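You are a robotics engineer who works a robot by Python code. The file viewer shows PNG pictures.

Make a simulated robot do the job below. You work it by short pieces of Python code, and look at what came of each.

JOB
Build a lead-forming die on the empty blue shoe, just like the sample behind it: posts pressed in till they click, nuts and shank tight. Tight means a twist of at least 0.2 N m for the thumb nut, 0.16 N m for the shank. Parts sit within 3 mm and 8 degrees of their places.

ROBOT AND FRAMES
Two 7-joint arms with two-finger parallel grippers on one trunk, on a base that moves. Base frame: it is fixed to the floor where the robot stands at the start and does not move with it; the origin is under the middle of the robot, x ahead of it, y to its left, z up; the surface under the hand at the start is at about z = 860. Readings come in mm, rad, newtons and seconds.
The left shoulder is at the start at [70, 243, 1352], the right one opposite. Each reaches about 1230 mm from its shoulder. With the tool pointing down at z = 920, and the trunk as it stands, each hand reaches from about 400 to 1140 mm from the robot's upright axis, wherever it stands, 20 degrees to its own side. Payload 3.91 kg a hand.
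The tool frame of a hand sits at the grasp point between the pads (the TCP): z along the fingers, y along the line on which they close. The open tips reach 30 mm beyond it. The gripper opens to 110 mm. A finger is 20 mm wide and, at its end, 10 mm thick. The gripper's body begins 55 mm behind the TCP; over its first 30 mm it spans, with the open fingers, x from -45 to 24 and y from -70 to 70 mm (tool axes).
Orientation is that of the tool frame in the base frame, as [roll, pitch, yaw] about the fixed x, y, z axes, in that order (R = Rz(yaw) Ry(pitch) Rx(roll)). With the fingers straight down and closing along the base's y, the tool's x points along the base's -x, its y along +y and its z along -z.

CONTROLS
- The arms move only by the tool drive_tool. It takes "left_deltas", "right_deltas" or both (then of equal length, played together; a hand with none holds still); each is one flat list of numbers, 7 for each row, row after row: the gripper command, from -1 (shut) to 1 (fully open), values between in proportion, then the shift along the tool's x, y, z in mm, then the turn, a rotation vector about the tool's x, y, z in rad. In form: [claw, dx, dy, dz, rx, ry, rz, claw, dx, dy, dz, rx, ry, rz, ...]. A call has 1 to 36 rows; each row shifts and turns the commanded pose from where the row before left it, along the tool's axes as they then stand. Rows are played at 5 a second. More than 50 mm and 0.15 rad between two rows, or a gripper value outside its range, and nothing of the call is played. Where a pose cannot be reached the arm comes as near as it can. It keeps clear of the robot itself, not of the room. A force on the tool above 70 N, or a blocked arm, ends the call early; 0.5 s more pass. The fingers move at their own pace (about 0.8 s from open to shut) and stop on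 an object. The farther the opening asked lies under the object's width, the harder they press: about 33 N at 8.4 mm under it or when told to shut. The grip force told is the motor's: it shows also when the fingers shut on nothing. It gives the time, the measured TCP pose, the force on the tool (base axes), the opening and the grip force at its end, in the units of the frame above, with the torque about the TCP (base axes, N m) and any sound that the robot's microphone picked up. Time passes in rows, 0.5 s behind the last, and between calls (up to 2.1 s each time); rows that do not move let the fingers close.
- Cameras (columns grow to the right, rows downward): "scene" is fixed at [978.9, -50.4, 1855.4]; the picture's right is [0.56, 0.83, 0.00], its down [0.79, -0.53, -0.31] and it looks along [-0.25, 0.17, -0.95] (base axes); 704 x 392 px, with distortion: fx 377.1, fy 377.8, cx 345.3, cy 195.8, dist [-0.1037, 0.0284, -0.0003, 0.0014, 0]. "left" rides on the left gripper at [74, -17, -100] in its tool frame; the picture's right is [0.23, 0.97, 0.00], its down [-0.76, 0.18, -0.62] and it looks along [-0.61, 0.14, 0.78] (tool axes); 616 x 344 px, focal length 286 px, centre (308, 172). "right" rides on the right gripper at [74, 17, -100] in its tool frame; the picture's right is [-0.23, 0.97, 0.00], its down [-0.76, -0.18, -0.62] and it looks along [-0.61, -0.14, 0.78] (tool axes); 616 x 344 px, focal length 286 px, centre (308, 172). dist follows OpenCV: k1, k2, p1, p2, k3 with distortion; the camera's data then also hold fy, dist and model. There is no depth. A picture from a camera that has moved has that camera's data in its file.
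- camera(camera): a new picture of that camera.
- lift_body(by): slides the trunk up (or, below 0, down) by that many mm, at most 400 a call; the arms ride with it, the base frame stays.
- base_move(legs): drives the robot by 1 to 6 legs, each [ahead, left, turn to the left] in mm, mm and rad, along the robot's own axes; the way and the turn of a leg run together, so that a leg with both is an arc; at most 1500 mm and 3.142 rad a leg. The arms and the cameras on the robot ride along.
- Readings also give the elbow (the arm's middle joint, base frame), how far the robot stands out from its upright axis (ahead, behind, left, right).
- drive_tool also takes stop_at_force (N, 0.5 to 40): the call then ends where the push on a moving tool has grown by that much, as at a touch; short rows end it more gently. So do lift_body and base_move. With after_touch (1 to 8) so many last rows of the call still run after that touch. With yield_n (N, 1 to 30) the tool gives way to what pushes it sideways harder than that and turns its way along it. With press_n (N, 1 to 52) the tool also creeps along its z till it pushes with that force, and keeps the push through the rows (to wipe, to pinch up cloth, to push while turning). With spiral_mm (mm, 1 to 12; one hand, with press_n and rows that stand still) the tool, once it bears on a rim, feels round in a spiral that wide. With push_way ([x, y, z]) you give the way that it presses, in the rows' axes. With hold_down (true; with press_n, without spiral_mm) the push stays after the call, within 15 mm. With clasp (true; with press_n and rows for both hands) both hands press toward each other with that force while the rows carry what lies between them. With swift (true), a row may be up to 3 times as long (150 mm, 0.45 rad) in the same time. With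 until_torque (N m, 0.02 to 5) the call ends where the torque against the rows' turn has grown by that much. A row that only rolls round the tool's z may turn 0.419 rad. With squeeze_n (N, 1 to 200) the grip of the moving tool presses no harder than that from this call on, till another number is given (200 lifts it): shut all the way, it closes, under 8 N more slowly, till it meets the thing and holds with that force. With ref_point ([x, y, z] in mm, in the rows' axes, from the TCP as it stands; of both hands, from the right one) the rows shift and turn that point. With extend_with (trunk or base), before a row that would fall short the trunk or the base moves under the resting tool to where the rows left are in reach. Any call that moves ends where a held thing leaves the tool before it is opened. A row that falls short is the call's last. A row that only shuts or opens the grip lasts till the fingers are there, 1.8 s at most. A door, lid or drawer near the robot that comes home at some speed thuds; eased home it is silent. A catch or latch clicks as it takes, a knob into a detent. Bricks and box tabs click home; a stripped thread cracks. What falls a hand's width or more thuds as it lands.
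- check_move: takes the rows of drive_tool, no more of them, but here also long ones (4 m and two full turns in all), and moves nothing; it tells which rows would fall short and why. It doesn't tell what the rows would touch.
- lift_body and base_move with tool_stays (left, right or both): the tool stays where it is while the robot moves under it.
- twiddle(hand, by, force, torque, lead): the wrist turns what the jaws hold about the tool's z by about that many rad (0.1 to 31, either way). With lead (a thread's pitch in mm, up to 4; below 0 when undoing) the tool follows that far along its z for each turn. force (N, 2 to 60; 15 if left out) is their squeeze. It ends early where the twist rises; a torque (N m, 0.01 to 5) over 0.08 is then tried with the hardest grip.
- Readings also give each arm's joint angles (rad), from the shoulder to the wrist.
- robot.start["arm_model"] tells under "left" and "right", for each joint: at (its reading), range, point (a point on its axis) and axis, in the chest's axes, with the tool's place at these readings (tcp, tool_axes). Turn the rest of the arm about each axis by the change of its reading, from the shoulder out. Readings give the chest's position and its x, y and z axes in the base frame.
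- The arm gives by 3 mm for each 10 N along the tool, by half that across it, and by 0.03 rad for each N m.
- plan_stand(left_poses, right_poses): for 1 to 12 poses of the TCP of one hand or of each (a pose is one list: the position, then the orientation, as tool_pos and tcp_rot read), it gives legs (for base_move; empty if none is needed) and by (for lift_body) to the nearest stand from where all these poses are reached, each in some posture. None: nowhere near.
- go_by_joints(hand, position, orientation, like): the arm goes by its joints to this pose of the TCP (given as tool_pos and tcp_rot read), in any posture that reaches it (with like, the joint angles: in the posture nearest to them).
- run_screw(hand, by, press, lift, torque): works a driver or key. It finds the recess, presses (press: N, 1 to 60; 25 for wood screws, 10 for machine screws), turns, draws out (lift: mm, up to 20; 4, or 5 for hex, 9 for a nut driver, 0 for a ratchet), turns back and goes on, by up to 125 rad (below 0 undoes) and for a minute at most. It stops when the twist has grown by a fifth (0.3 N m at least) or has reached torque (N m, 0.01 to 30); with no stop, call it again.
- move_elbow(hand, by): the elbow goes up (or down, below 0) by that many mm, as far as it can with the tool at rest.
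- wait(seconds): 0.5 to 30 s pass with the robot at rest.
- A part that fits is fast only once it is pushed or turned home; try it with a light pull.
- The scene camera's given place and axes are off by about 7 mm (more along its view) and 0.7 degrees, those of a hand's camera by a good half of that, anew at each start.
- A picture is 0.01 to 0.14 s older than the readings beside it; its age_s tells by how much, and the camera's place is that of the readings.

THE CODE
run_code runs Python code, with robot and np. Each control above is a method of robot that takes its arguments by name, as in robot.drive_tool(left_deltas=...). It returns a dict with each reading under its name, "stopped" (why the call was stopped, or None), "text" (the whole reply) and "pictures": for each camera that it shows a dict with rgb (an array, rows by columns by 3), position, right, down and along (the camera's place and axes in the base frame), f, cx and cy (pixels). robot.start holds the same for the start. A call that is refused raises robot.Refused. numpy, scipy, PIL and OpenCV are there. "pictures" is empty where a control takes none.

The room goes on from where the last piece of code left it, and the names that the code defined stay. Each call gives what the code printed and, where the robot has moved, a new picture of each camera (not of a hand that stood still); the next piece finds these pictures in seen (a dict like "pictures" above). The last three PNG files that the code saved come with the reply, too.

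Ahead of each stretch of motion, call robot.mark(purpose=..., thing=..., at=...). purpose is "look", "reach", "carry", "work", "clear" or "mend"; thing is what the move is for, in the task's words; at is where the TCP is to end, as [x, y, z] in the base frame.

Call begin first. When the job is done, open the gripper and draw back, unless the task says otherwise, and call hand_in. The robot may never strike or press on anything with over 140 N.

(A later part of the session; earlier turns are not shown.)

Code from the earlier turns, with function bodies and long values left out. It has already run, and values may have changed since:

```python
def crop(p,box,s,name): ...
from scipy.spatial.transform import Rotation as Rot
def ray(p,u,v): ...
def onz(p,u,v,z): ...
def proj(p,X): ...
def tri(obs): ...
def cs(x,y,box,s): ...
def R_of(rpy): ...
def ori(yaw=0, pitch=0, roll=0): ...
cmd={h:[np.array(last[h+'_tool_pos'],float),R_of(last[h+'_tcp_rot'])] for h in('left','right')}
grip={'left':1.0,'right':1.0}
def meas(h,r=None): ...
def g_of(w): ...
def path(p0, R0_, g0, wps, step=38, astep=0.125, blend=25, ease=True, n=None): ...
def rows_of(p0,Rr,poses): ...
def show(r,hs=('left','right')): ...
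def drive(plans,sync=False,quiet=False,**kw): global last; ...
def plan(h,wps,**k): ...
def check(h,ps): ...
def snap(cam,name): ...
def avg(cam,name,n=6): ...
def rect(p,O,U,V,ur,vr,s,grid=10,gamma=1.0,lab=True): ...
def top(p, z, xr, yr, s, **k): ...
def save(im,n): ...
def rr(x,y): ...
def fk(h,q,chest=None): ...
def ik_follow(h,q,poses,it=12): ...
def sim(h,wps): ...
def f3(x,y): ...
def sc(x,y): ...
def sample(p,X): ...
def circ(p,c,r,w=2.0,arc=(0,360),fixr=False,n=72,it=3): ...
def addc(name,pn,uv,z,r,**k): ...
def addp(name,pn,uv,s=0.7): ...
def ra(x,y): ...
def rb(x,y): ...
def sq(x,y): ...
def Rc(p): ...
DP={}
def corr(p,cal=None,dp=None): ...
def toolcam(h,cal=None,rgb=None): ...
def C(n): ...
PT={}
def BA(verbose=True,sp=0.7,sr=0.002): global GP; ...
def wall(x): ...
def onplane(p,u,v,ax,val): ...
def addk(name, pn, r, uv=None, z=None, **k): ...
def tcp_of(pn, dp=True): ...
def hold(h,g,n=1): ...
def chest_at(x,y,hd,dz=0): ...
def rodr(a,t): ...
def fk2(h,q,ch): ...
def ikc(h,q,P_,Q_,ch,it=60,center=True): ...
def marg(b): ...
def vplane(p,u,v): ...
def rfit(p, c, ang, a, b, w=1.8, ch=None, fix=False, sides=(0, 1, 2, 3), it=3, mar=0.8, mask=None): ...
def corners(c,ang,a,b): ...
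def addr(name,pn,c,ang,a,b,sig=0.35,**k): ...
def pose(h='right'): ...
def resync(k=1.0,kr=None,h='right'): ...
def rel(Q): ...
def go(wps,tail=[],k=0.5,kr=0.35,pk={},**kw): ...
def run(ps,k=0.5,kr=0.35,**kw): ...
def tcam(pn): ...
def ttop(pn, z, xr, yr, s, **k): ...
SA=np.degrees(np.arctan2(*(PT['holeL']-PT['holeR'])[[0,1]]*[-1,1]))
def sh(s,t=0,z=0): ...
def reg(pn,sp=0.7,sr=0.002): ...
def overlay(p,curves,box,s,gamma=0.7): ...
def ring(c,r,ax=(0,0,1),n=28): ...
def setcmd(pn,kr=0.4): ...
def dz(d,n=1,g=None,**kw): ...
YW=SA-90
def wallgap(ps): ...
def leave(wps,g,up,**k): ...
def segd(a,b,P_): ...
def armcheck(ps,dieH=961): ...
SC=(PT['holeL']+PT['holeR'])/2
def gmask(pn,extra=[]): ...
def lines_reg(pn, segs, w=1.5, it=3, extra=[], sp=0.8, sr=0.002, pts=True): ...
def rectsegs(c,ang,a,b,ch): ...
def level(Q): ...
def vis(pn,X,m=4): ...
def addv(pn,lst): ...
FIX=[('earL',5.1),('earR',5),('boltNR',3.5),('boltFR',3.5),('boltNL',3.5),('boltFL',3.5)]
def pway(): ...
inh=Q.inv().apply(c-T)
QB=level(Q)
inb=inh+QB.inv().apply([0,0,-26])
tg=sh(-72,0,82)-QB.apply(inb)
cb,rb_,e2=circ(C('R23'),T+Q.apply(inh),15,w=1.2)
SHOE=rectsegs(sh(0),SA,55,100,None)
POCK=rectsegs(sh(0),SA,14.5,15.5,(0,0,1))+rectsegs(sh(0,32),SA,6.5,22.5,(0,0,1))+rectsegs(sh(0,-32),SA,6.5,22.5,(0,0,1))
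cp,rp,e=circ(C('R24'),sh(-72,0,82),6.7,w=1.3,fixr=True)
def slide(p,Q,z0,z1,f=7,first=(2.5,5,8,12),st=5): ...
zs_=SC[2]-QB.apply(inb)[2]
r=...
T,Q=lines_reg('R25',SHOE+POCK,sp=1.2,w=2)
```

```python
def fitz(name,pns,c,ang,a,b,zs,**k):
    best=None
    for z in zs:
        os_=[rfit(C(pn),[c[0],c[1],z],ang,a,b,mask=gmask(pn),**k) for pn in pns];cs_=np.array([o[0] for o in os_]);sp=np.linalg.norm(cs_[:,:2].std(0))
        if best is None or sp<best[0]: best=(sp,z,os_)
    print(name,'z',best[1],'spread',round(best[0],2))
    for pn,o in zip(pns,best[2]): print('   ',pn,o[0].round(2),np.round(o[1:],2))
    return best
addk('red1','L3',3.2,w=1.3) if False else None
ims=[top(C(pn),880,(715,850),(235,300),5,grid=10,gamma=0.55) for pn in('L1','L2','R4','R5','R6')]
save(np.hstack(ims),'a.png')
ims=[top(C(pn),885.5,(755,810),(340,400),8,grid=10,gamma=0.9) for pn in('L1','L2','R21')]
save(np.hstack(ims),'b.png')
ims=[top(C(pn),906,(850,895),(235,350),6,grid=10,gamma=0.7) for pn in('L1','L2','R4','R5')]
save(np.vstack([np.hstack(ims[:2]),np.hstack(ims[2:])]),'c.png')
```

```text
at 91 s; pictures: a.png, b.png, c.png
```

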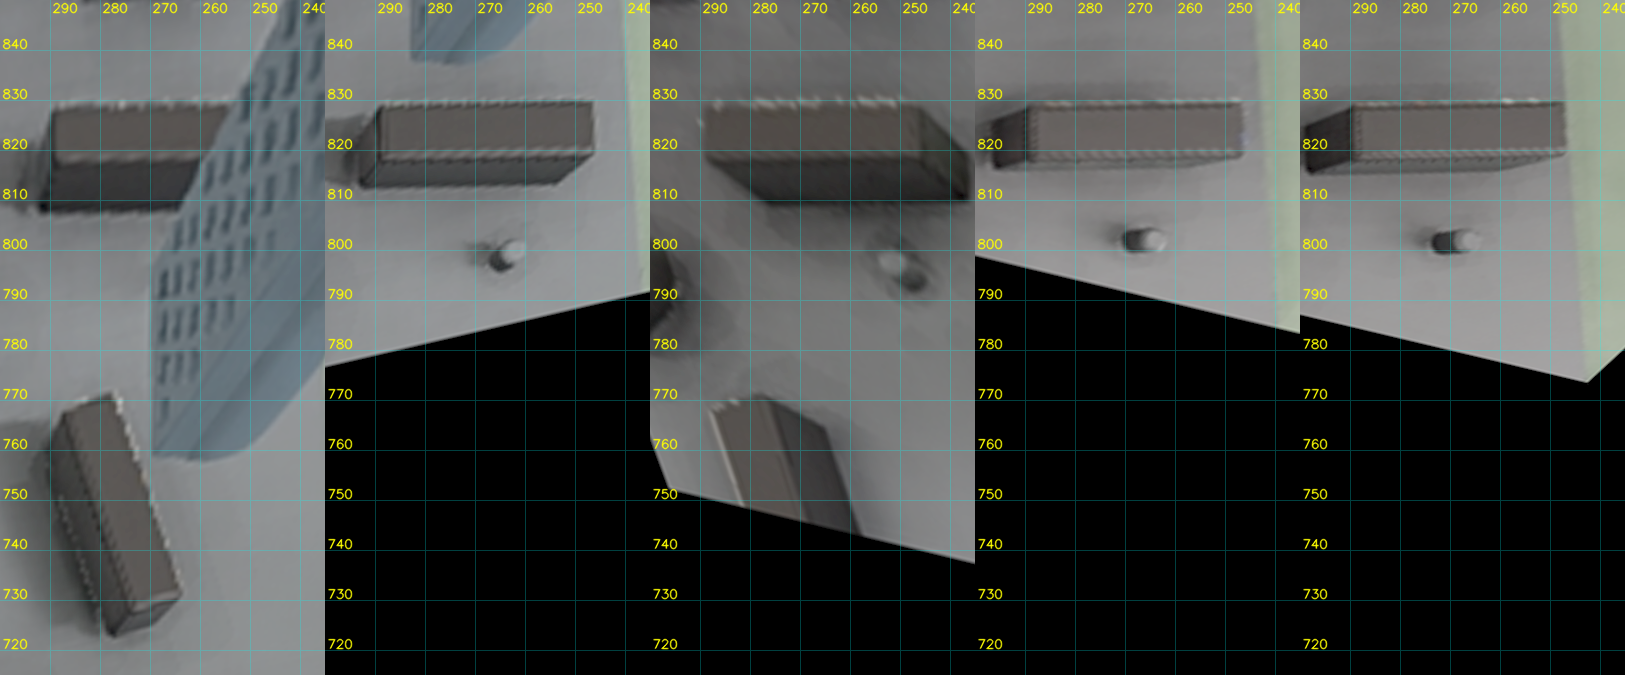

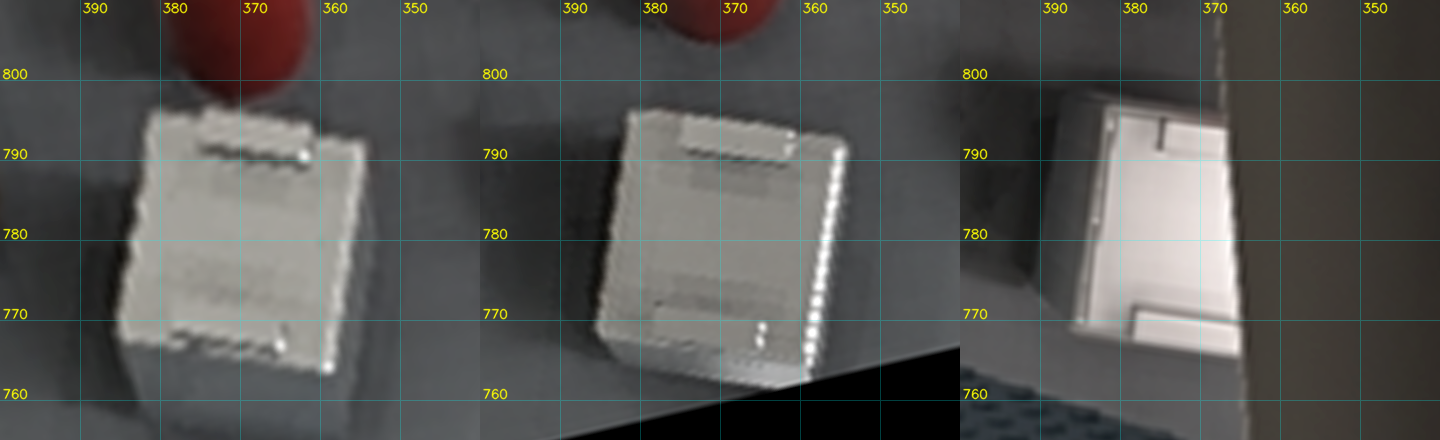

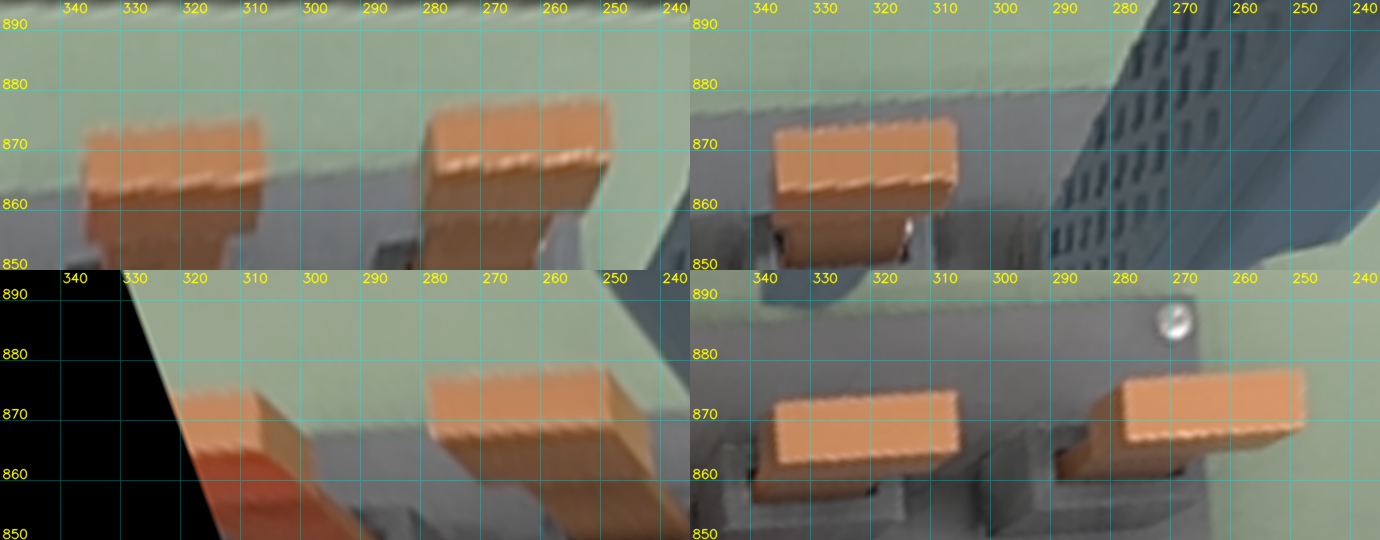

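```python
cmd['right']=[tcp_of('R25')[0]*0.5+cmd['right'][0]*0.5,cmd['right'][1]]
GA=np.array([780.3,370,901.0]);QA=ori(-8.5)
o,ps=leave([([765,200,1012],ori(-45,-12),g_of(42)),(GA+[0,0,75],QA,g_of(40)),(GA+[0,0,36],QA,g_of(40))],g_of(44),96,blend=20)
print('wall gap',wallgap(ps));check('right',o+ps);armcheck(ps)
robot.mark(purpose='clear',thing='large bushing',at=list(cmd['right'][0]+[0,0,96]))
run(o,k=0,kr=0)
robot.mark(purpose='reach',thing='anvil',at=list(GA))
r=run(ps,k=0.5)
R26=avg('right','R26');addv('R26',FIX+[('red1',10.1),('red2',10.1),('nut2',3.1)]);T,Q=reg('R26',sp=1)
print(rfit(C('R26'),[780.3,370,886],-8.5,14.3,13.5,mask=gmask('R26')))
crop(R26,(150,0,470,230),3,'a.png');save(top(C('R26'),886,(750,810),(340,400),12,grid=5),'b.png')
```

```text
wall gap 57.885433420507525
18 rows: every row is in reach
axis gap to cabinet/die [143. 171.] end elbow [ 735. -115. 1250.] q [ 1.4  -0.18 -1.81  1.35 -1.7   1.33 -1.43]
TCP [751.19 -13.56 915.89] rot [ -0.39  29.67 -86.22] err [ 0.39  0.3  -0.02] [-0.22  0.32 -0.09]
right pos [751.2 -14.  916.3] rel.rot [ -0.32  29.68 -85.98] F [-0.7, -0.1, 0.6] M [0.01, 0.02, -0.01] w 43.9 gf 0.0 elb [614.8, -577.2, 1186.6] q [1.187, 0.737, -1.66, 2.053, -1.822, 0.911, -0.349]
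t 91.2 chest [164.4, -2.8, 1348.3] stopped: None | right joints allow a turn about the tool's z of: [3.491, -2.618]
TCP [781.17 370.57 934.5 ] rot [-0.15  0.03 -8.73] err [ 0.87  0.57 -2.5 ] [-0.15  0.06 -0.23]
right pos [781.  370.4 934.9] rel.rot [-0.15  0.11 -8.69] F [0.6, 0.4, -0.1] M [-0.02, 0.0, 0.0] w 40.3 gf 0.1 elb [738.9, -117.9, 1255.2] q [1.4, -0.168, -1.81, 1.379, -1.709, 1.337, -1.407]
t 95.6 chest [165.1, 3.5, 1351.8] stopped: None | right joints allow a turn about the tool's z of: [4.538, -1.571]
reg R26 4 dp [-0.07 -0.13  0.04] [-0.05  0.05 -0.03] rms 0.18 TCP [781.1  370.43 934.54] [-0.21  0.07 -8.77]
(array([780.72423342, 370.4478431 , 886.        ]), np.float64(-9.654588768340211), np.float64(14.639143950542051), np.float64(14.03365425179469), 0.35729048609497704)
at 96 s; pictures: scene, right, a.png, b.png
```

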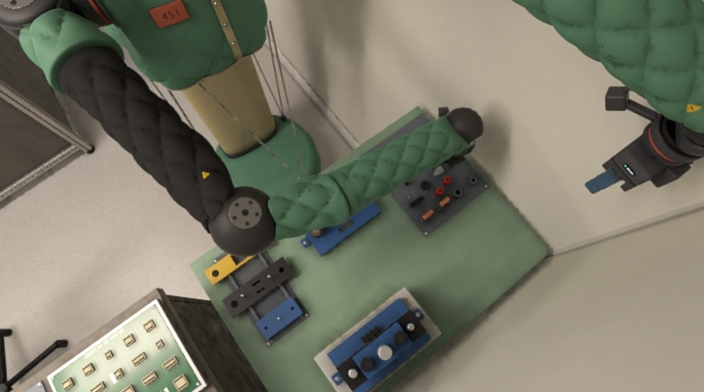

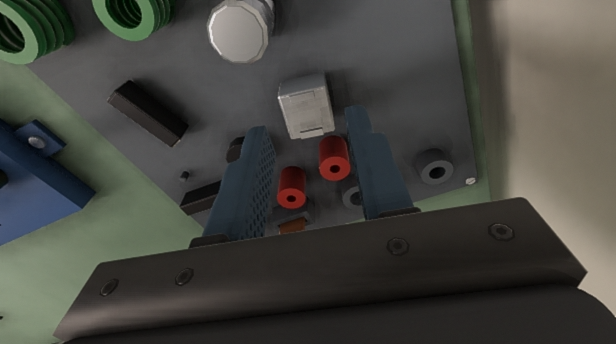

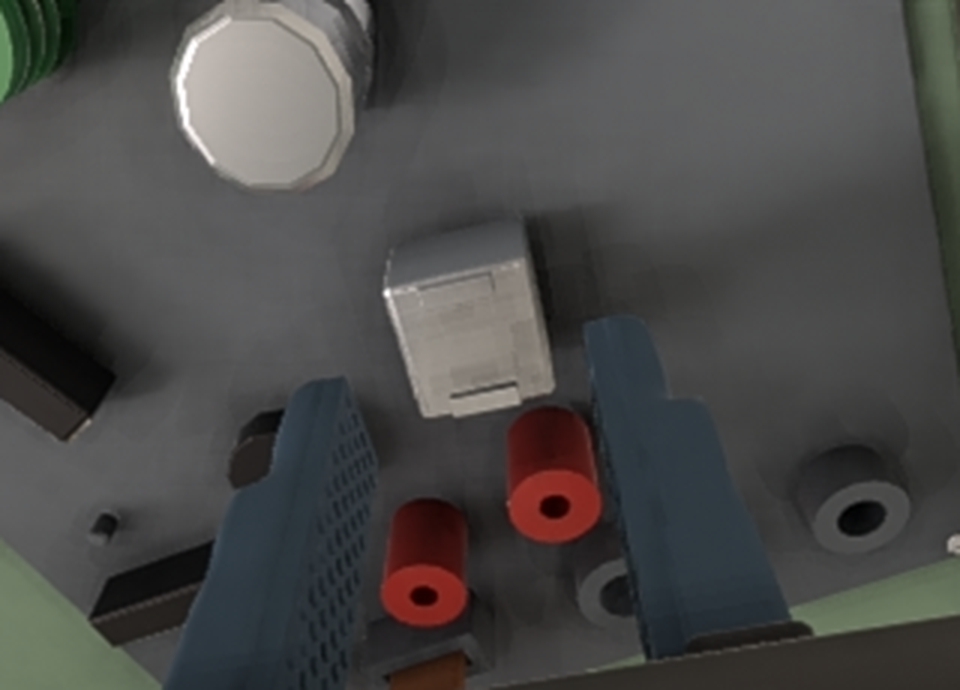

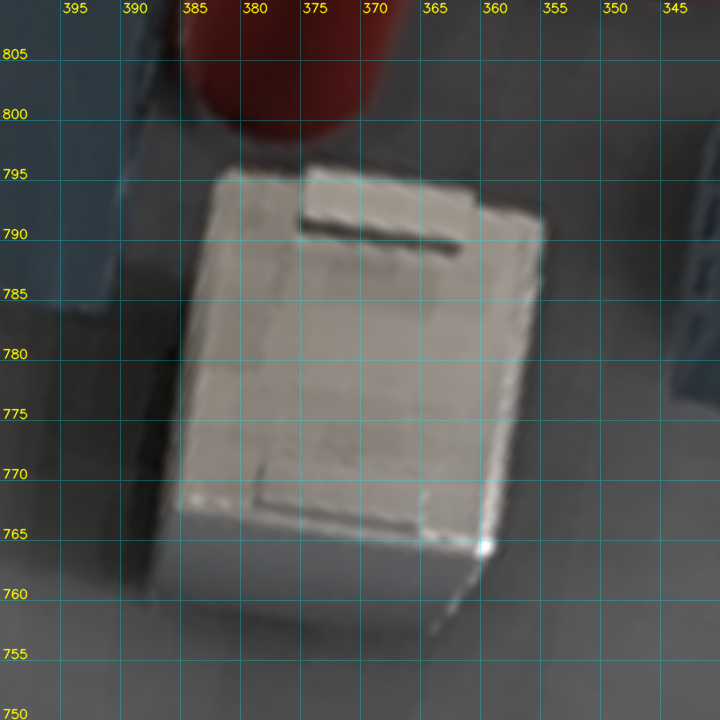

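```python
cmd['right'][0]=0.3*cmd['right'][0]+0.7*T
GA=np.array([780.0,370.5,901.0]);QA=ori(-8.7)
r=go([(GA,QA,g_of(38))],tail=[-1],pk=dict(step=20),k=0.5)
R27=avg('right','R27');addv('R27',FIX+[('red1',10.1),('red2',10.1),('spr2',7.3)]);T,Q=reg('R27',sp=1)
save(ttop('R27',T[2]-886,(-25,25),(-25,25),18,grid=5),'a.png');crop(R27,(150,0,470,230),3,'b.png')
```

```text
TCP [779.67 369.59 903.19] rot [ 0.05  0.15 -8.62] err [-0.33 -0.91  2.19] [0.07 0.14 0.08]
right pos [780.2 370.1 902.1] rel.rot [-0.03  0.11 -8.63] F [-0.4, -0.3, 0.6] M [-0.04, -0.02, 0.01] w 27.2 gf 32.9 elb [733.5, -114.4, 1236.3] q [1.367, -0.175, -1.836, 1.354, -1.733, 1.306, -1.414]
t 97.3 chest [165.0, 3.6, 1351.8] stopped: None | right joints allow a turn about the tool's z of: [4.538, -1.571]
reg R27 1 dp [-0.33  1.05 -0.62] [ 0.01 -0.01 -0.02] rms 0.02 TCP [779.34 370.64 902.57] [ 0.06  0.14 -8.64]
at 97 s; pictures: scene, right, a.png, b.png
```

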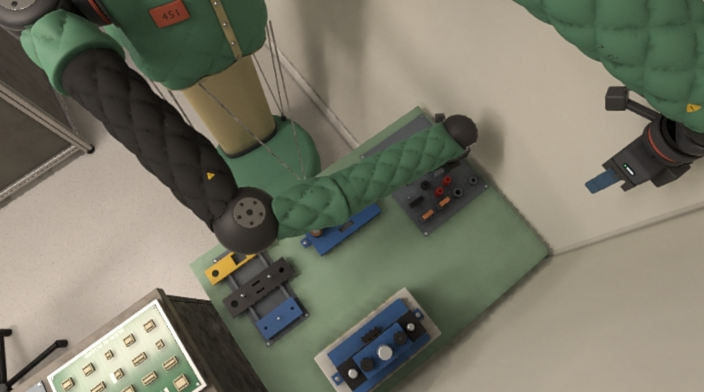

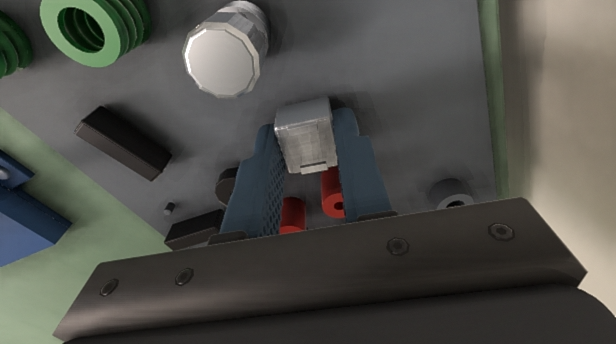

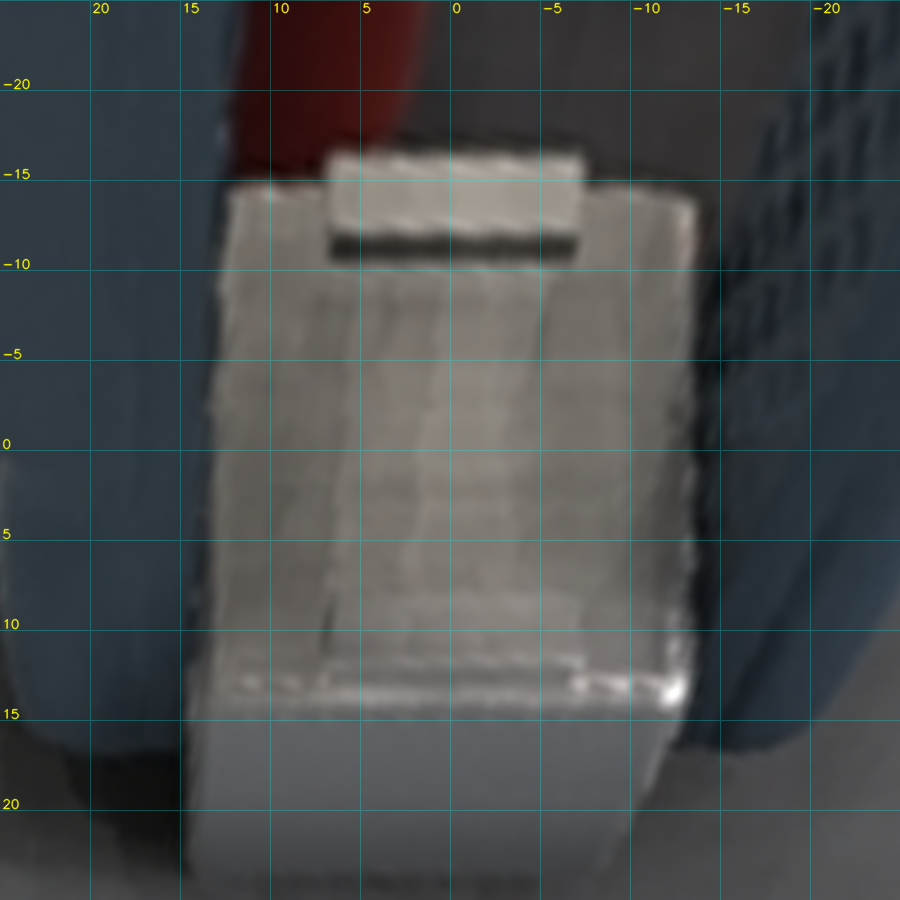

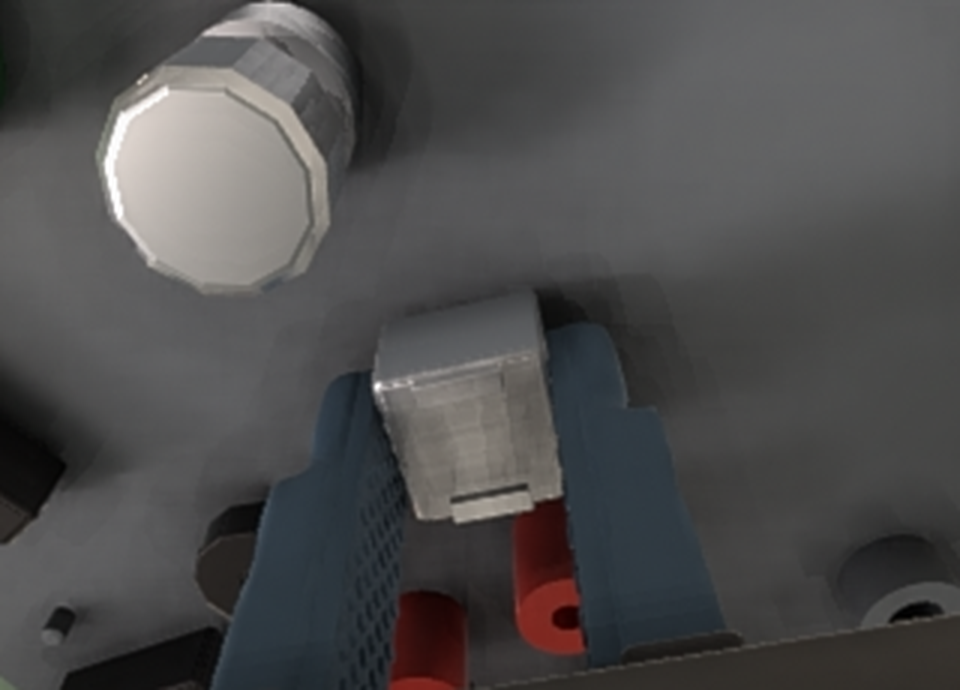

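```python
inb=np.array([-0.6,-0.2,T[2]-862]);QB=Rot.from_euler('z',YW+8.64,degrees=True)*level(Q)
tg=sh(0)-QB.apply(inb);print(tg,rel(QB))
p0=cmd['right'][0]
ps=plan('right',[(p0+[0,0,50],None),([756,190,1020],ori(-65)),(tg*[1,1,0]+[0,10,1020],QB),(tg+[0,0,55],QB),(tg+[0,0,11],QB)],blend=30,step=36)
print(np.array([p[0] for p in ps]).round());check('right',ps);armcheck(ps)
robot.mark(purpose='carry',thing='anvil',at=list(tg+[0,0,-6]))
r=run(ps,k=0.5)
R28=avg('right','R28');crop(R28,(100,0,520,230),3.5,'a.png')
```

```text
[745.54042307  69.62206555 918.80728328] [  0.     0.14 -86.22]
[[ 780.  370.  921.]
 [ 779.  363.  949.]
 [ 777.  346.  961.]
 [ 774.  325.  969.]
 [ 771.  303.  977.]
 [ 768.  281.  986.]
 [ 765.  259.  994.]
 [ 762.  238. 1002.]
 [ 759.  216. 1010.]
 [ 757.  194. 1017.]
 [ 753.  162. 1020.]
 [ 750.  128. 1020.]
 [ 747.   95. 1019.]
 [ 746.   76. 1001.]
 [ 746.   70.  967.]
 [ 746.   70.  942.]
 [ 746.   70.  930.]]
17 rows: every row is in reach
axis gap to cabinet/die [219. 159.] end elbow [ 721. -421. 1247.] q [ 1.38  0.4  -1.82  1.94 -1.86  1.33 -0.04]
TCP [745.38  69.62 930.42] rot [-7.000e-02 -1.500e-01 -8.599e+01] err [-0.16 -0.    0.61] [-0.3   0.05  0.22]
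right pos [743.5  70.1 929.9] rel.rot [-3.000e-02 -1.700e-01 -8.609e+01] F [0.1, 0.0, -1.8] M [0.02, -0.04, 0.02] w 27.2 gf 32.9 elb [725.0, -415.0, 1248.0] q [1.386, 0.391, -1.82, 1.962, -1.866, 1.351, -0.012]
t 101.6 chest [164.3, -0.4, 1350.5] stopped: None | right joints allow a turn about the tool's z of: [3.316, -2.967]
at 102 s; pictures: scene, right, a.png
```

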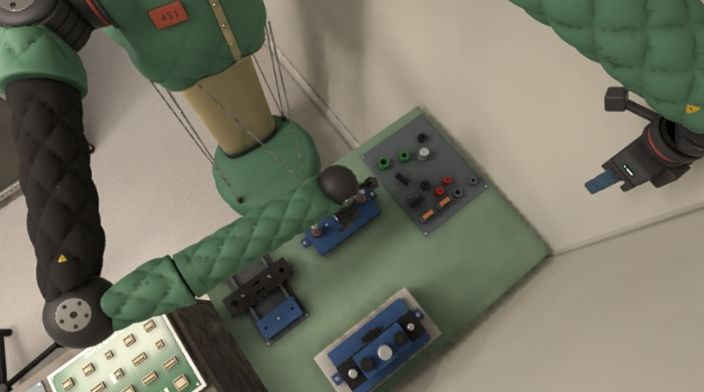

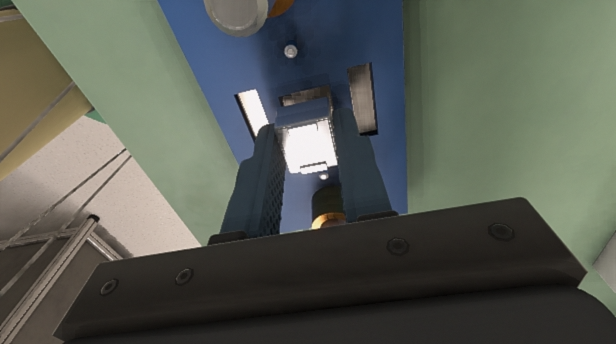

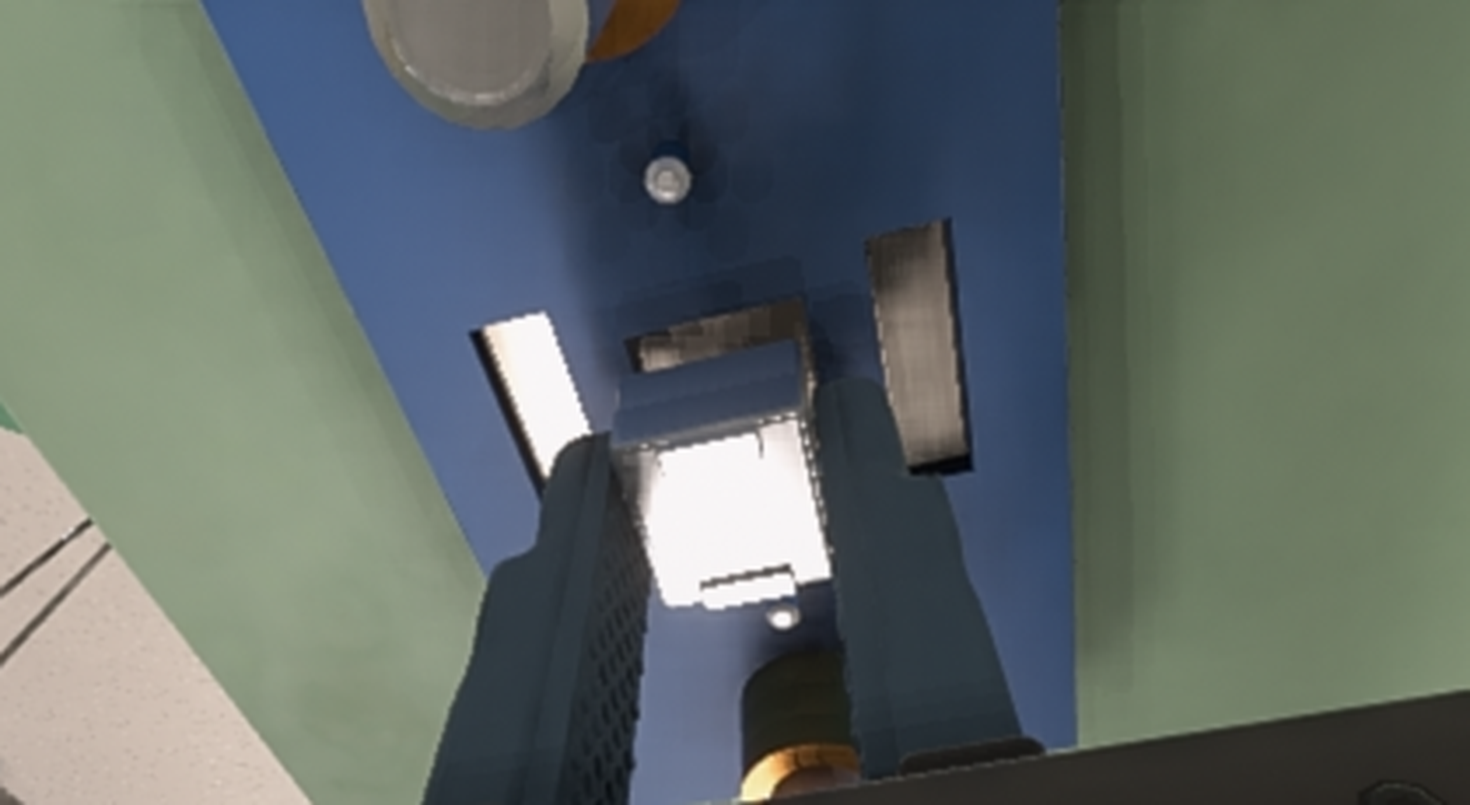

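```python
PT['pinR']=sh(-40,0,9.2);PT['pinL']=sh(40,0,9.2)
def segdots(segs,n=8): return [np.linspace(A,B,n) for A,B,c in segs]
addk('pinL','R28',3,w=1.3)
ANV=[((-16,15),(-15,15),(14,41))]
side=[SHOE[1],SHOE[3]]
T,Q=lines_reg('R28',side+POCK[4:8]+[POCK[0]],sp=1.2,w=1.5,extra=ANV)
print('anvil bottom',T+Q.apply(inb),'pocket',sh(0))
bot=[T+Q.apply(inb+[i*15,j*14,0]) for i,j in[(1,1),(1,-1)]]
save(overlay(C('R28'),segdots(POCK+SHOE)+[np.linspace(*bot,10),ring(PT['pinL'],3,n=12),ring(PT['pinR'],3,n=12)],(220,35,420,190),7),'a.png')
```

```text
pinL R28 [743.26 107.94 887.43] r 3.1 e 0.08 d [ 0.53 -1.08  0.  ]
lreg R28 118 1 dp [-0.65  0.94 -0.4 ] [ 0.01  0.05 -0.13] edge rms mm 0.26 TCP [744.72  70.56 930.01] [ -0.12  -0.14 -86.12]
anvil bottom [744.48752811  69.84582762 889.44392636] pocket [745.373713    69.11213696 878.23331937]
at 102 s; pictures: a.png
```

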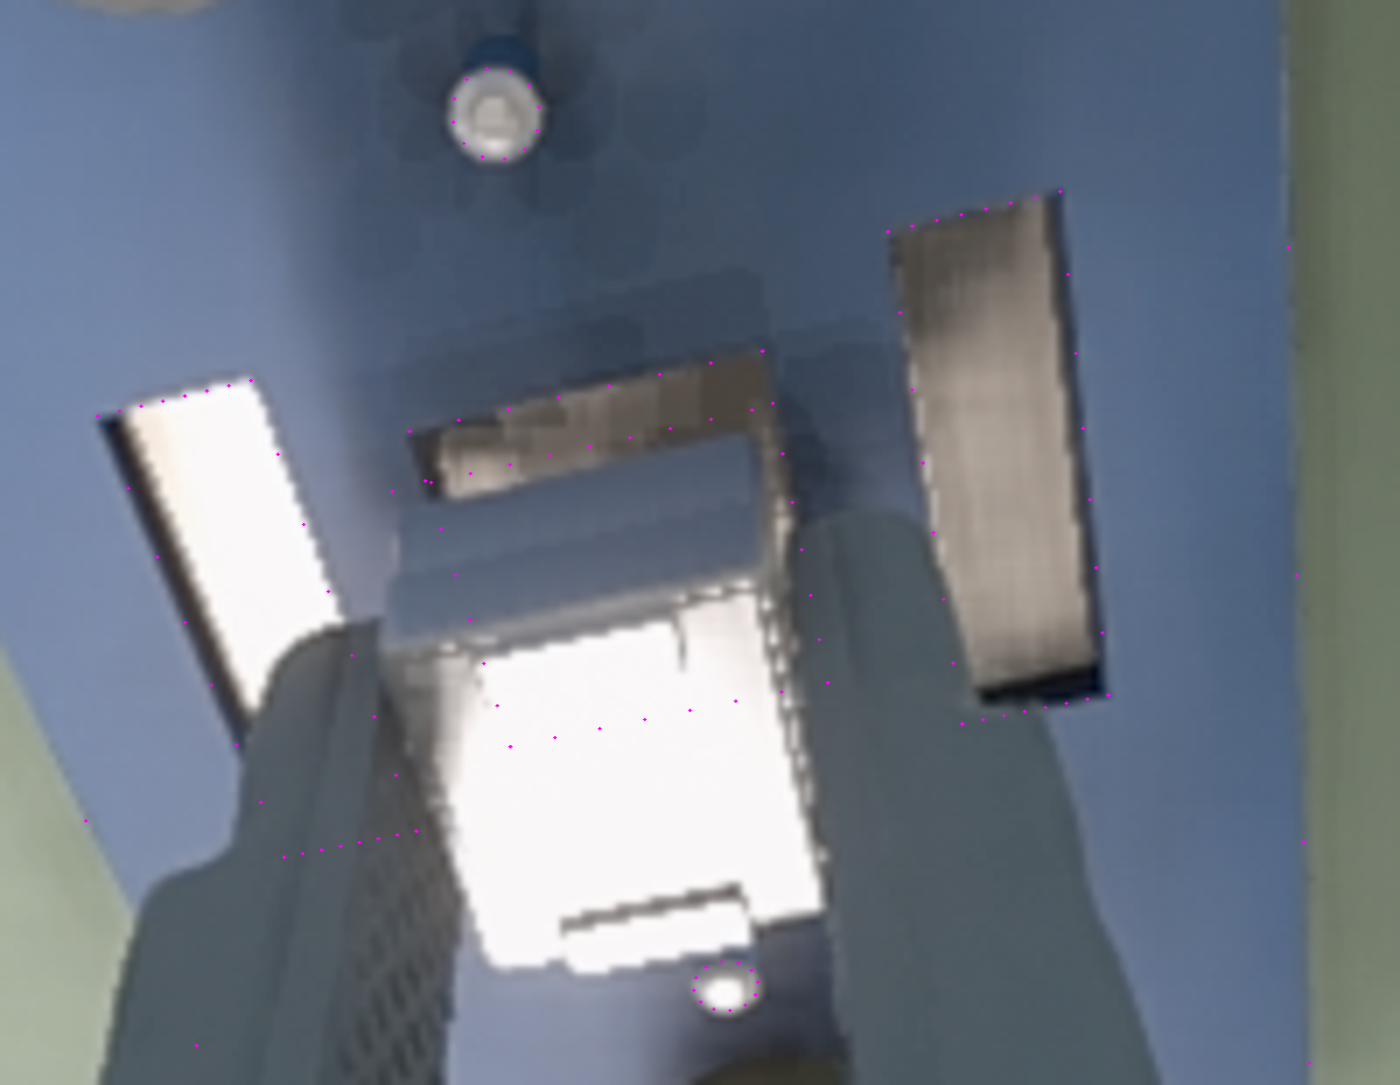

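```python
cmd['right'][0]=T.copy();d=sh(0)-(T+Q.apply(inb))
robot.mark(purpose='work',thing='anvil',at=list(tg+[0,0,-6]))
r=slide(T+d*0.85,QB,T[2],tg[2]-8,f=6,first=(4,8,10.5,13,15.5),st=2.5)
print('depth',tg[2]-pose()[0][2],tg[2]-r['right_tool_pos'][2])
R29=avg('right','R29');addk('pinL','R29',3,w=1.3);T,Q=lines_reg('R29',side+POCK[4:8],sp=1.2,w=1.5,extra=ANV);print('anvil bottom',T+Q.apply(inb),'pocket',sh(0))
crop(R29,(200,20,420,190),5,'a.png')
```

```text
TCP [746.33  68.42 911.02] rot [ 5.000e-02  2.900e-01 -8.608e+01] err [ 0.85 -1.51  0.21] [ 0.15 -0.04  0.14]
right pos [744.   70.4 912.1] rel.rot [ 2.000e-02  2.300e-01 -8.603e+01] F [-2.1, -0.4, -1.9] M [-0.02, 0.05, 0.0] w 27.2 gf 32.8 elb [720.6, -416.4, 1237.9] q [1.37, 0.389, -1.834, 1.946, -1.887, 1.326, -0.017]
t 103.9 chest [164.2, -0.5, 1350.4] stopped: stopped in row 7 (right hand): the force on the tool changed by as much as was asked; the commanded pose now lies on the row's line, as far along as the tool got | right joints allow a turn about the tool's z of: [3.491, -2.967] / stopped in row 7 (right hand): the force on the tool changed by as much as was asked; the commanded pose now lies on the row's line, as far along as the tool got
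depth 7.792047681349459 6.707283276142448
pinL R29 [743.28 107.48 887.43] r 3.0 e 0.11 d [ 0.54 -1.54  0.  ]
lreg R29 98 1 dp [-0.36  2.01  1.44] [0.01 0.05 0.  ] edge rms mm 0.22 TCP [745.96  70.44 912.45] [  0.     0.3  -86.07]
anvil bottom [745.79445454  70.03647034 871.87344459] pocket [745.373713    69.11213696 878.23331937]
at 104 s; pictures: scene, right, a.png
```

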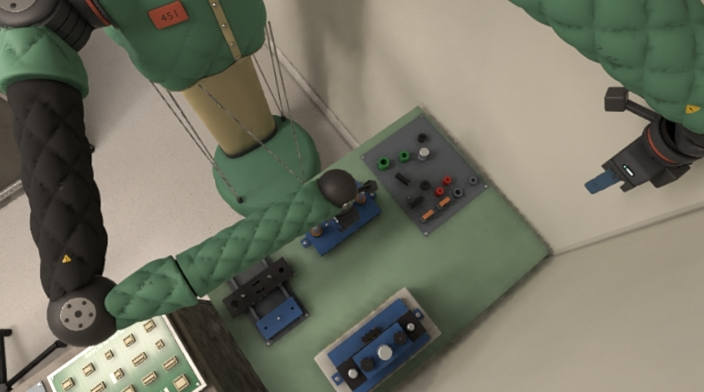

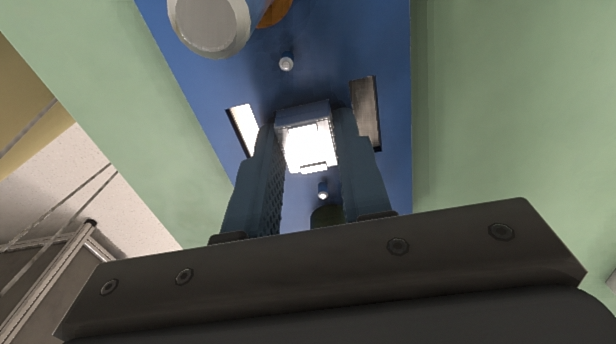

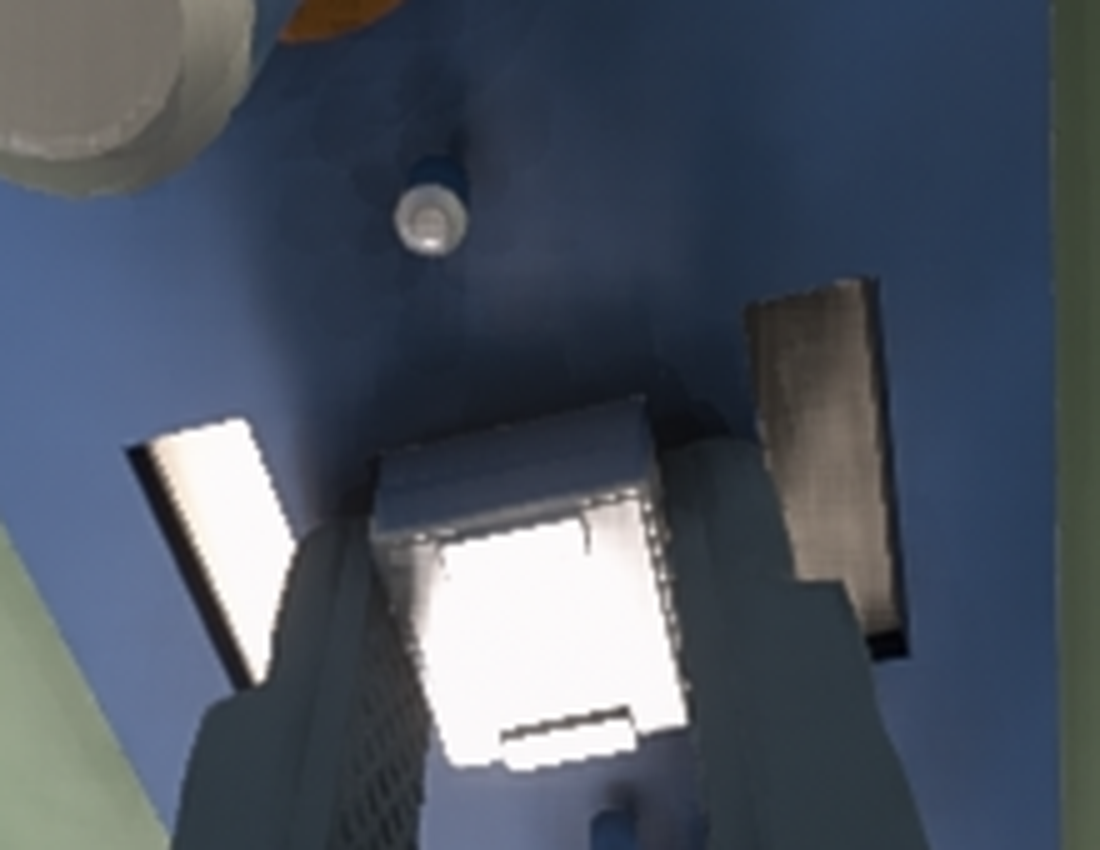

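```python
for pn in('L1','R26','R27'):
    o=rfit(C(pn),[749.8,276.2,880],20,21.3,5.3,w=1.5);print(pn,o[0].round(2),np.round(o[1:],2))
GR=np.array([749.8,276.3,900.5]);QR=ori(-70)
cmd['right']=[T.copy(),cmd['right'][1]]
o,ps=leave([([750,185,1008],ori(-76),g_of(54)),(GR+[0,0,70],QR,g_of(56)),(GR+[0,0,32],QR,g_of(56))],g_of(36),96,blend=25)
print(np.array([p[0] for p in ps]).round());print('wall gap',wallgap(ps));check('right',o+ps);armcheck(ps)
robot.mark(purpose='clear',thing='anvil',at=list(cmd['right'][0]+[0,0,96]))
run(o,k=0,kr=0)
robot.mark(purpose='reach',thing='first rail',at=list(GR))
r=run(ps,k=0.5)
R30=avg('right','R30');addv('R30',FIX+[('red1',10.1),('red2',10.1),('spr2',7.3),('nut2',3.1),('spr1',15)]);T,Q=reg('R30',sp=1)
print(rfit(C('R30'),[749.8,276.2,880],20,21.3,5.3,mask=gmask('R30')))
save(top(C('R30'),880,(715,785),(250,305),12,grid=5,gamma=0.6),'b.png')
```

```text
L1 [749.59 275.53 880.  ] [19.25 21.39  5.34  0.26]
R26 [749.42 275.65 880.  ] [19.23 21.37  5.33  0.12]
R27 [749.88 275.65 880.  ] [19.3  21.08  5.31  0.15]
[[ 746.   70.  932.]
 [ 746.   70.  968.]
 [ 746.   75. 1000.]
 [ 747.  102. 1008.]
 [ 748.  138. 1008.]
 [ 750.  174. 1007.]
 [ 750.  208.  998.]
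 [ 750.  242.  985.]
 [ 750.  271.  969.]
 [ 750.  276.  945.]
 [ 750.  276.  932.]]
wall gap 111.85975554652754
12 rows: every row is in reach
axis gap to cabinet/die [219. 160.] end elbow [ 748. -214. 1236.] q [ 1.38  0.01 -1.8   1.61 -1.78  1.35 -0.27]
TCP [745.3   68.68 912.96] rot [-2.000e-02  2.700e-01 -8.608e+01] err [-0.66 -1.76  0.52] [-0.03  0.07 -0.  ]
right pos [745.8  69.2 912.9] rel.rot [ 2.000e-02  3.400e-01 -8.603e+01] F [0.8, 0.4, 0.7] M [0.0, 0.01, -0.01] w 36.4 gf 0.0 elb [724.4, -415.5, 1240.5] q [1.37, 0.391, -1.834, 1.948, -1.888, 1.326, -0.017]
t 105.1 chest [164.1, -0.5, 1350.5] stopped: None | right joints allow a turn about the tool's z of: [3.491, -2.967]
TCP [750.06 274.83 933.88] rot [ 1.000e-02  1.000e-02 -7.012e+01] err [ 0.26 -1.47  1.38] [ 0.01 -0.01 -0.12]
right pos [748.7 274.1 932.2] rel.rot [-3.000e-02 -6.000e-02 -7.005e+01] F [-0.2, -0.1, -0.2] M [-0.02, -0.02, 0.0] w 55.3 gf 0.1 elb [749.2, -216.2, 1236.9] q [1.381, 0.017, -1.792, 1.644, -1.792, 1.365, -0.246]
t 108.4 chest [164.2, 1.7, 1349.1] stopped: None | right joints allow a turn about the tool's z of: [3.665, -2.618]
skip boltFR [905.7 243.1 863.2] 5.16 0.39
reg R30 6 dp [-0.07  0.42 -1.01] [0.05 0.   0.01] rms 0.23 TCP [749.99 275.25 932.88] [ 3.000e-02  6.000e-02 -7.011e+01]
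(array([749.68855356, 275.13130576, 880.        ]), np.float64(19.17155950546312), np.float64(21.547483348140066), np.float64(5.111336641202673), 0.25251623165524384)
at 108 s; pictures: scene, right, b.png
```

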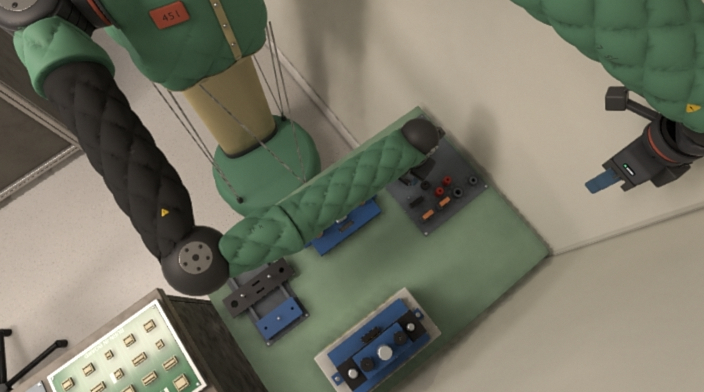

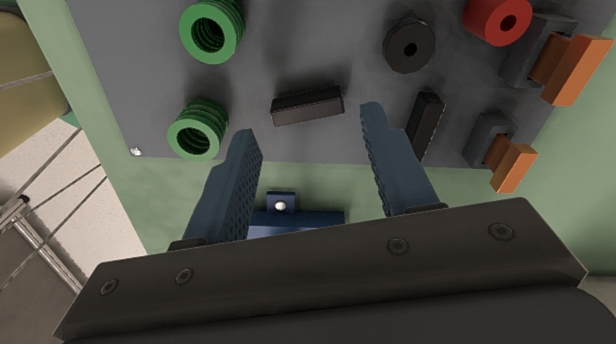

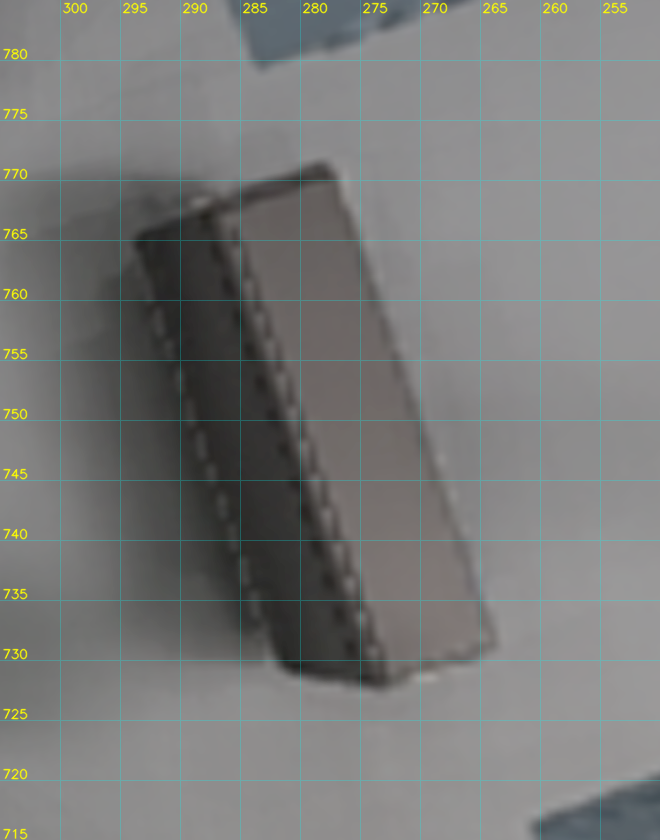

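```python
cmd['right'][0]=0.3*cmd['right'][0]+0.7*T
GR=np.array([749.6,275.4,899.8]);QR=ori(19.25-90)
r=go([(GR,QR,g_of(53))],tail=[-1],pk=dict(step=20),k=0.5)
R31=avg('right','R31');addv('R31',FIX+[('red1',10.1),('spr2',7.3),('nut2',3.1),('spr1',15)]);T,Q=reg('R31',sp=1)
o=rfit(C('R31'),[749.6,275.4,880],19.25,21.3,5.3,w=1.3);print(o,Q.inv().apply(o[0]-T))
save(ttop('R31',T[2]-880,(-18,22),(-30,30),16,grid=5,gamma=0.55),'a.png')
```

```text
TCP [750.49 275.38 898.28] rot [ -0.15  -0.42 -71.13] err [ 0.89 -0.02 -1.52] [-0.44  0.01 -0.38]
right pos [749.7 274.5 898.8] rel.rot [ -0.26  -0.4  -71.2 ] F [-0.3, 0.0, 0.4] M [0.0, 0.0, -0.02] w 43.0 gf 32.8 elb [746.5, -209.9, 1219.1] q [1.347, 0.007, -1.819, 1.611, -1.819, 1.344, -0.237]
t 110.3 chest [164.2, 2.0, 1349.1] stopped: None | right joints allow a turn about the tool's z of: [3.84, -2.618]
skip boltFR [906.2 240.7 863.2] 2.63 0.46
reg R31 4 dp [-0.75  0.15  0.92] [-0.07  0.05 -0.02] rms 0.19 TCP [749.74 275.53 899.2 ] [ -0.22  -0.46 -71.15]
(array([749.65299451, 275.1386406 , 880.        ]), np.float64(19.10865370973792), np.float64(21.318557915290953), np.float64(5.187688645581462), 0.2165880191618161) [-0.18193006 -0.13740193 19.20220172]
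at 110 s; pictures: scene, right, a.png
```

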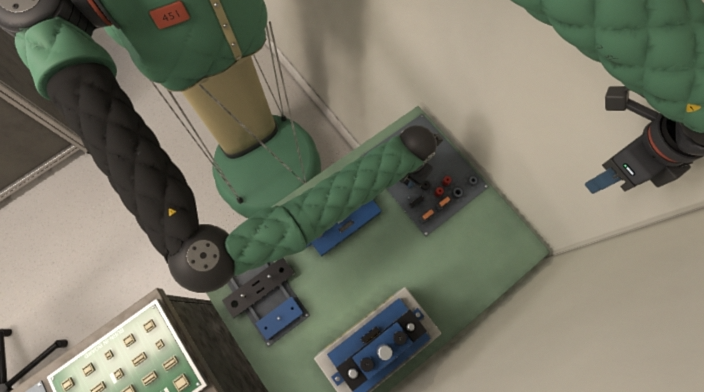

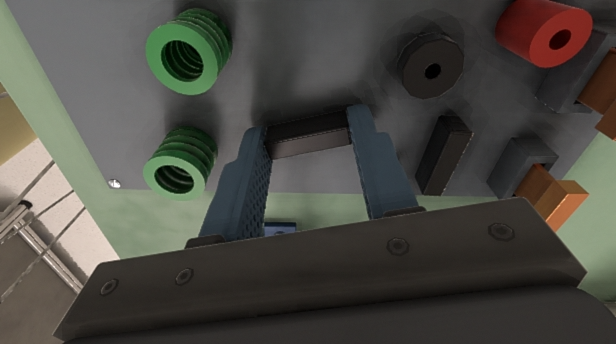

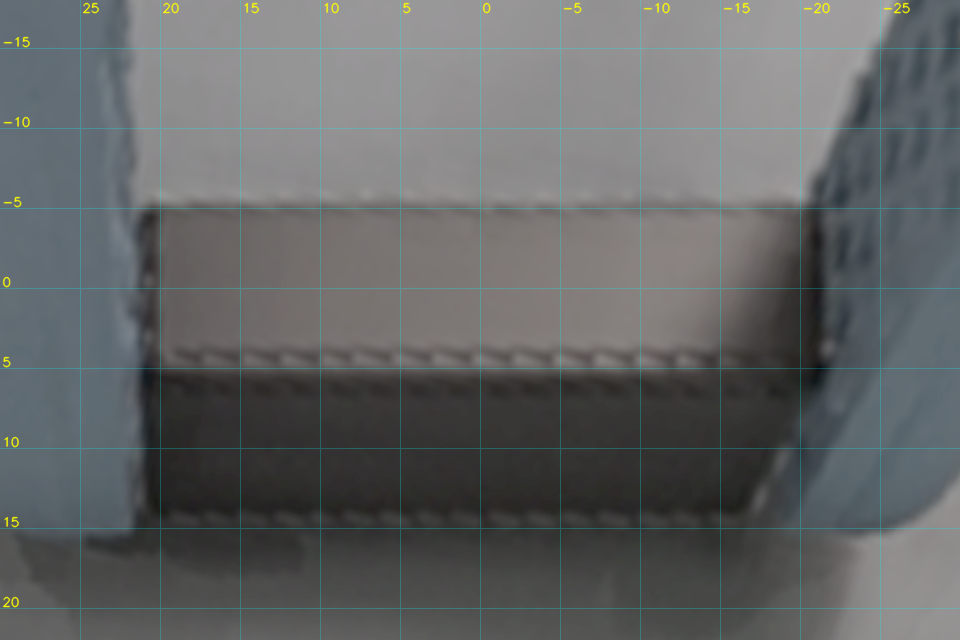

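```python
inb=Q.inv().apply(o[0]-T-[0,0,18]);QB=Rot.from_euler('z',SA+90-o[1],degrees=True)*level(Q)
tg=sh(0,-32)-QB.apply(inb);print(inb,tg,rel(QB))
p0=cmd['right'][0]
ps=plan('right',[(p0+[0,0,55],None),([733,195,1014],ori(-30)),(tg*[1,1,0]+[0,8,1014],QB),(tg+[0,0,55],QB),(tg+[0,0,12],QB)],blend=28,step=36)
print(np.array([p[0] for p in ps]).round().tolist());check('right',ps);armcheck(ps)
robot.mark(purpose='carry',thing='first rail',at=list(tg+[0,0,-6]))
r=run(ps,k=0.5)
R32=avg('right','R32');RAIL=[((-7,7),(-22,22),(18,38))]
addv('R32',FIX+[('pinL',3),('pinR',3)])
T,Q=lines_reg('R32',SHOE+POCK[4:],sp=1.2,w=2,extra=RAIL);print('rail bottom',T+Q.apply(inb),'pocket',sh(0,-32))
save(overlay(C('R32'),segdots(POCK+SHOE),(130,20,490,230),4),'a.png')
```

```text
[-3.64243858e-02 -6.75468144e-02  3.72014780e+01] [713.10267294  67.04918252 915.43328746] [-0.   -0.46  3.52]
[[750.0, 275.0, 918.0], [749.0, 270.0, 951.0], [747.0, 261.0, 964.0], [744.0, 248.0, 974.0], [741.0, 234.0, 985.0], [738.0, 220.0, 995.0], [735.0, 206.0, 1004.0], [732.0, 190.0, 1011.0], [728.0, 166.0, 1014.0], [724.0, 141.0, 1014.0], [720.0, 116.0, 1014.0], [716.0, 91.0, 1014.0], [713.0, 73.0, 1000.0], [713.0, 68.0, 966.0], [713.0, 67.0, 940.0], [713.0, 67.0, 927.0]]
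16 rows: every row is in reach
axis gap to cabinet/die [242. 158.] end elbow [ 731. -410. 1275.] q [ 1.45  0.38 -1.92  2.01 -1.86  1.27 -1.51]
TCP [713.66  68.31 925.11] rot [ 0.05 -0.71  3.58] err [ 0.56  1.26 -2.33] [ 0.07 -0.25  0.07]
right pos [712.7  69.1 926.7] rel.rot [-0.03 -0.74  3.59] F [-0.5, -1.2, -0.5] M [0.01, -0.01, -0.02] w 43.0 gf 33.0 elb [734.3, -408.5, 1279.1] q [1.454, 0.374, -1.916, 2.03, -1.874, 1.279, -1.482]
t 114.6 chest [164.8, 0.1, 1349.8] stopped: None | right joints allow a turn about the tool's z of: [4.887, -1.571]
skip earR [753.5 -41.4 865.9] 4.56 0.35
lreg R32 163 1 dp [-1.81 -0.84  1.02] [-0.04 -0.21 -0.  ] edge rms mm 0.39 TCP [711.85  67.47 926.13] [ 0.   -0.92  3.58]
rail bottom [712.48925721  67.44055771 888.93527978] pocket [713.44333193  67.00245336 878.23331937]
at 115 s; pictures: scene, right, a.png
```

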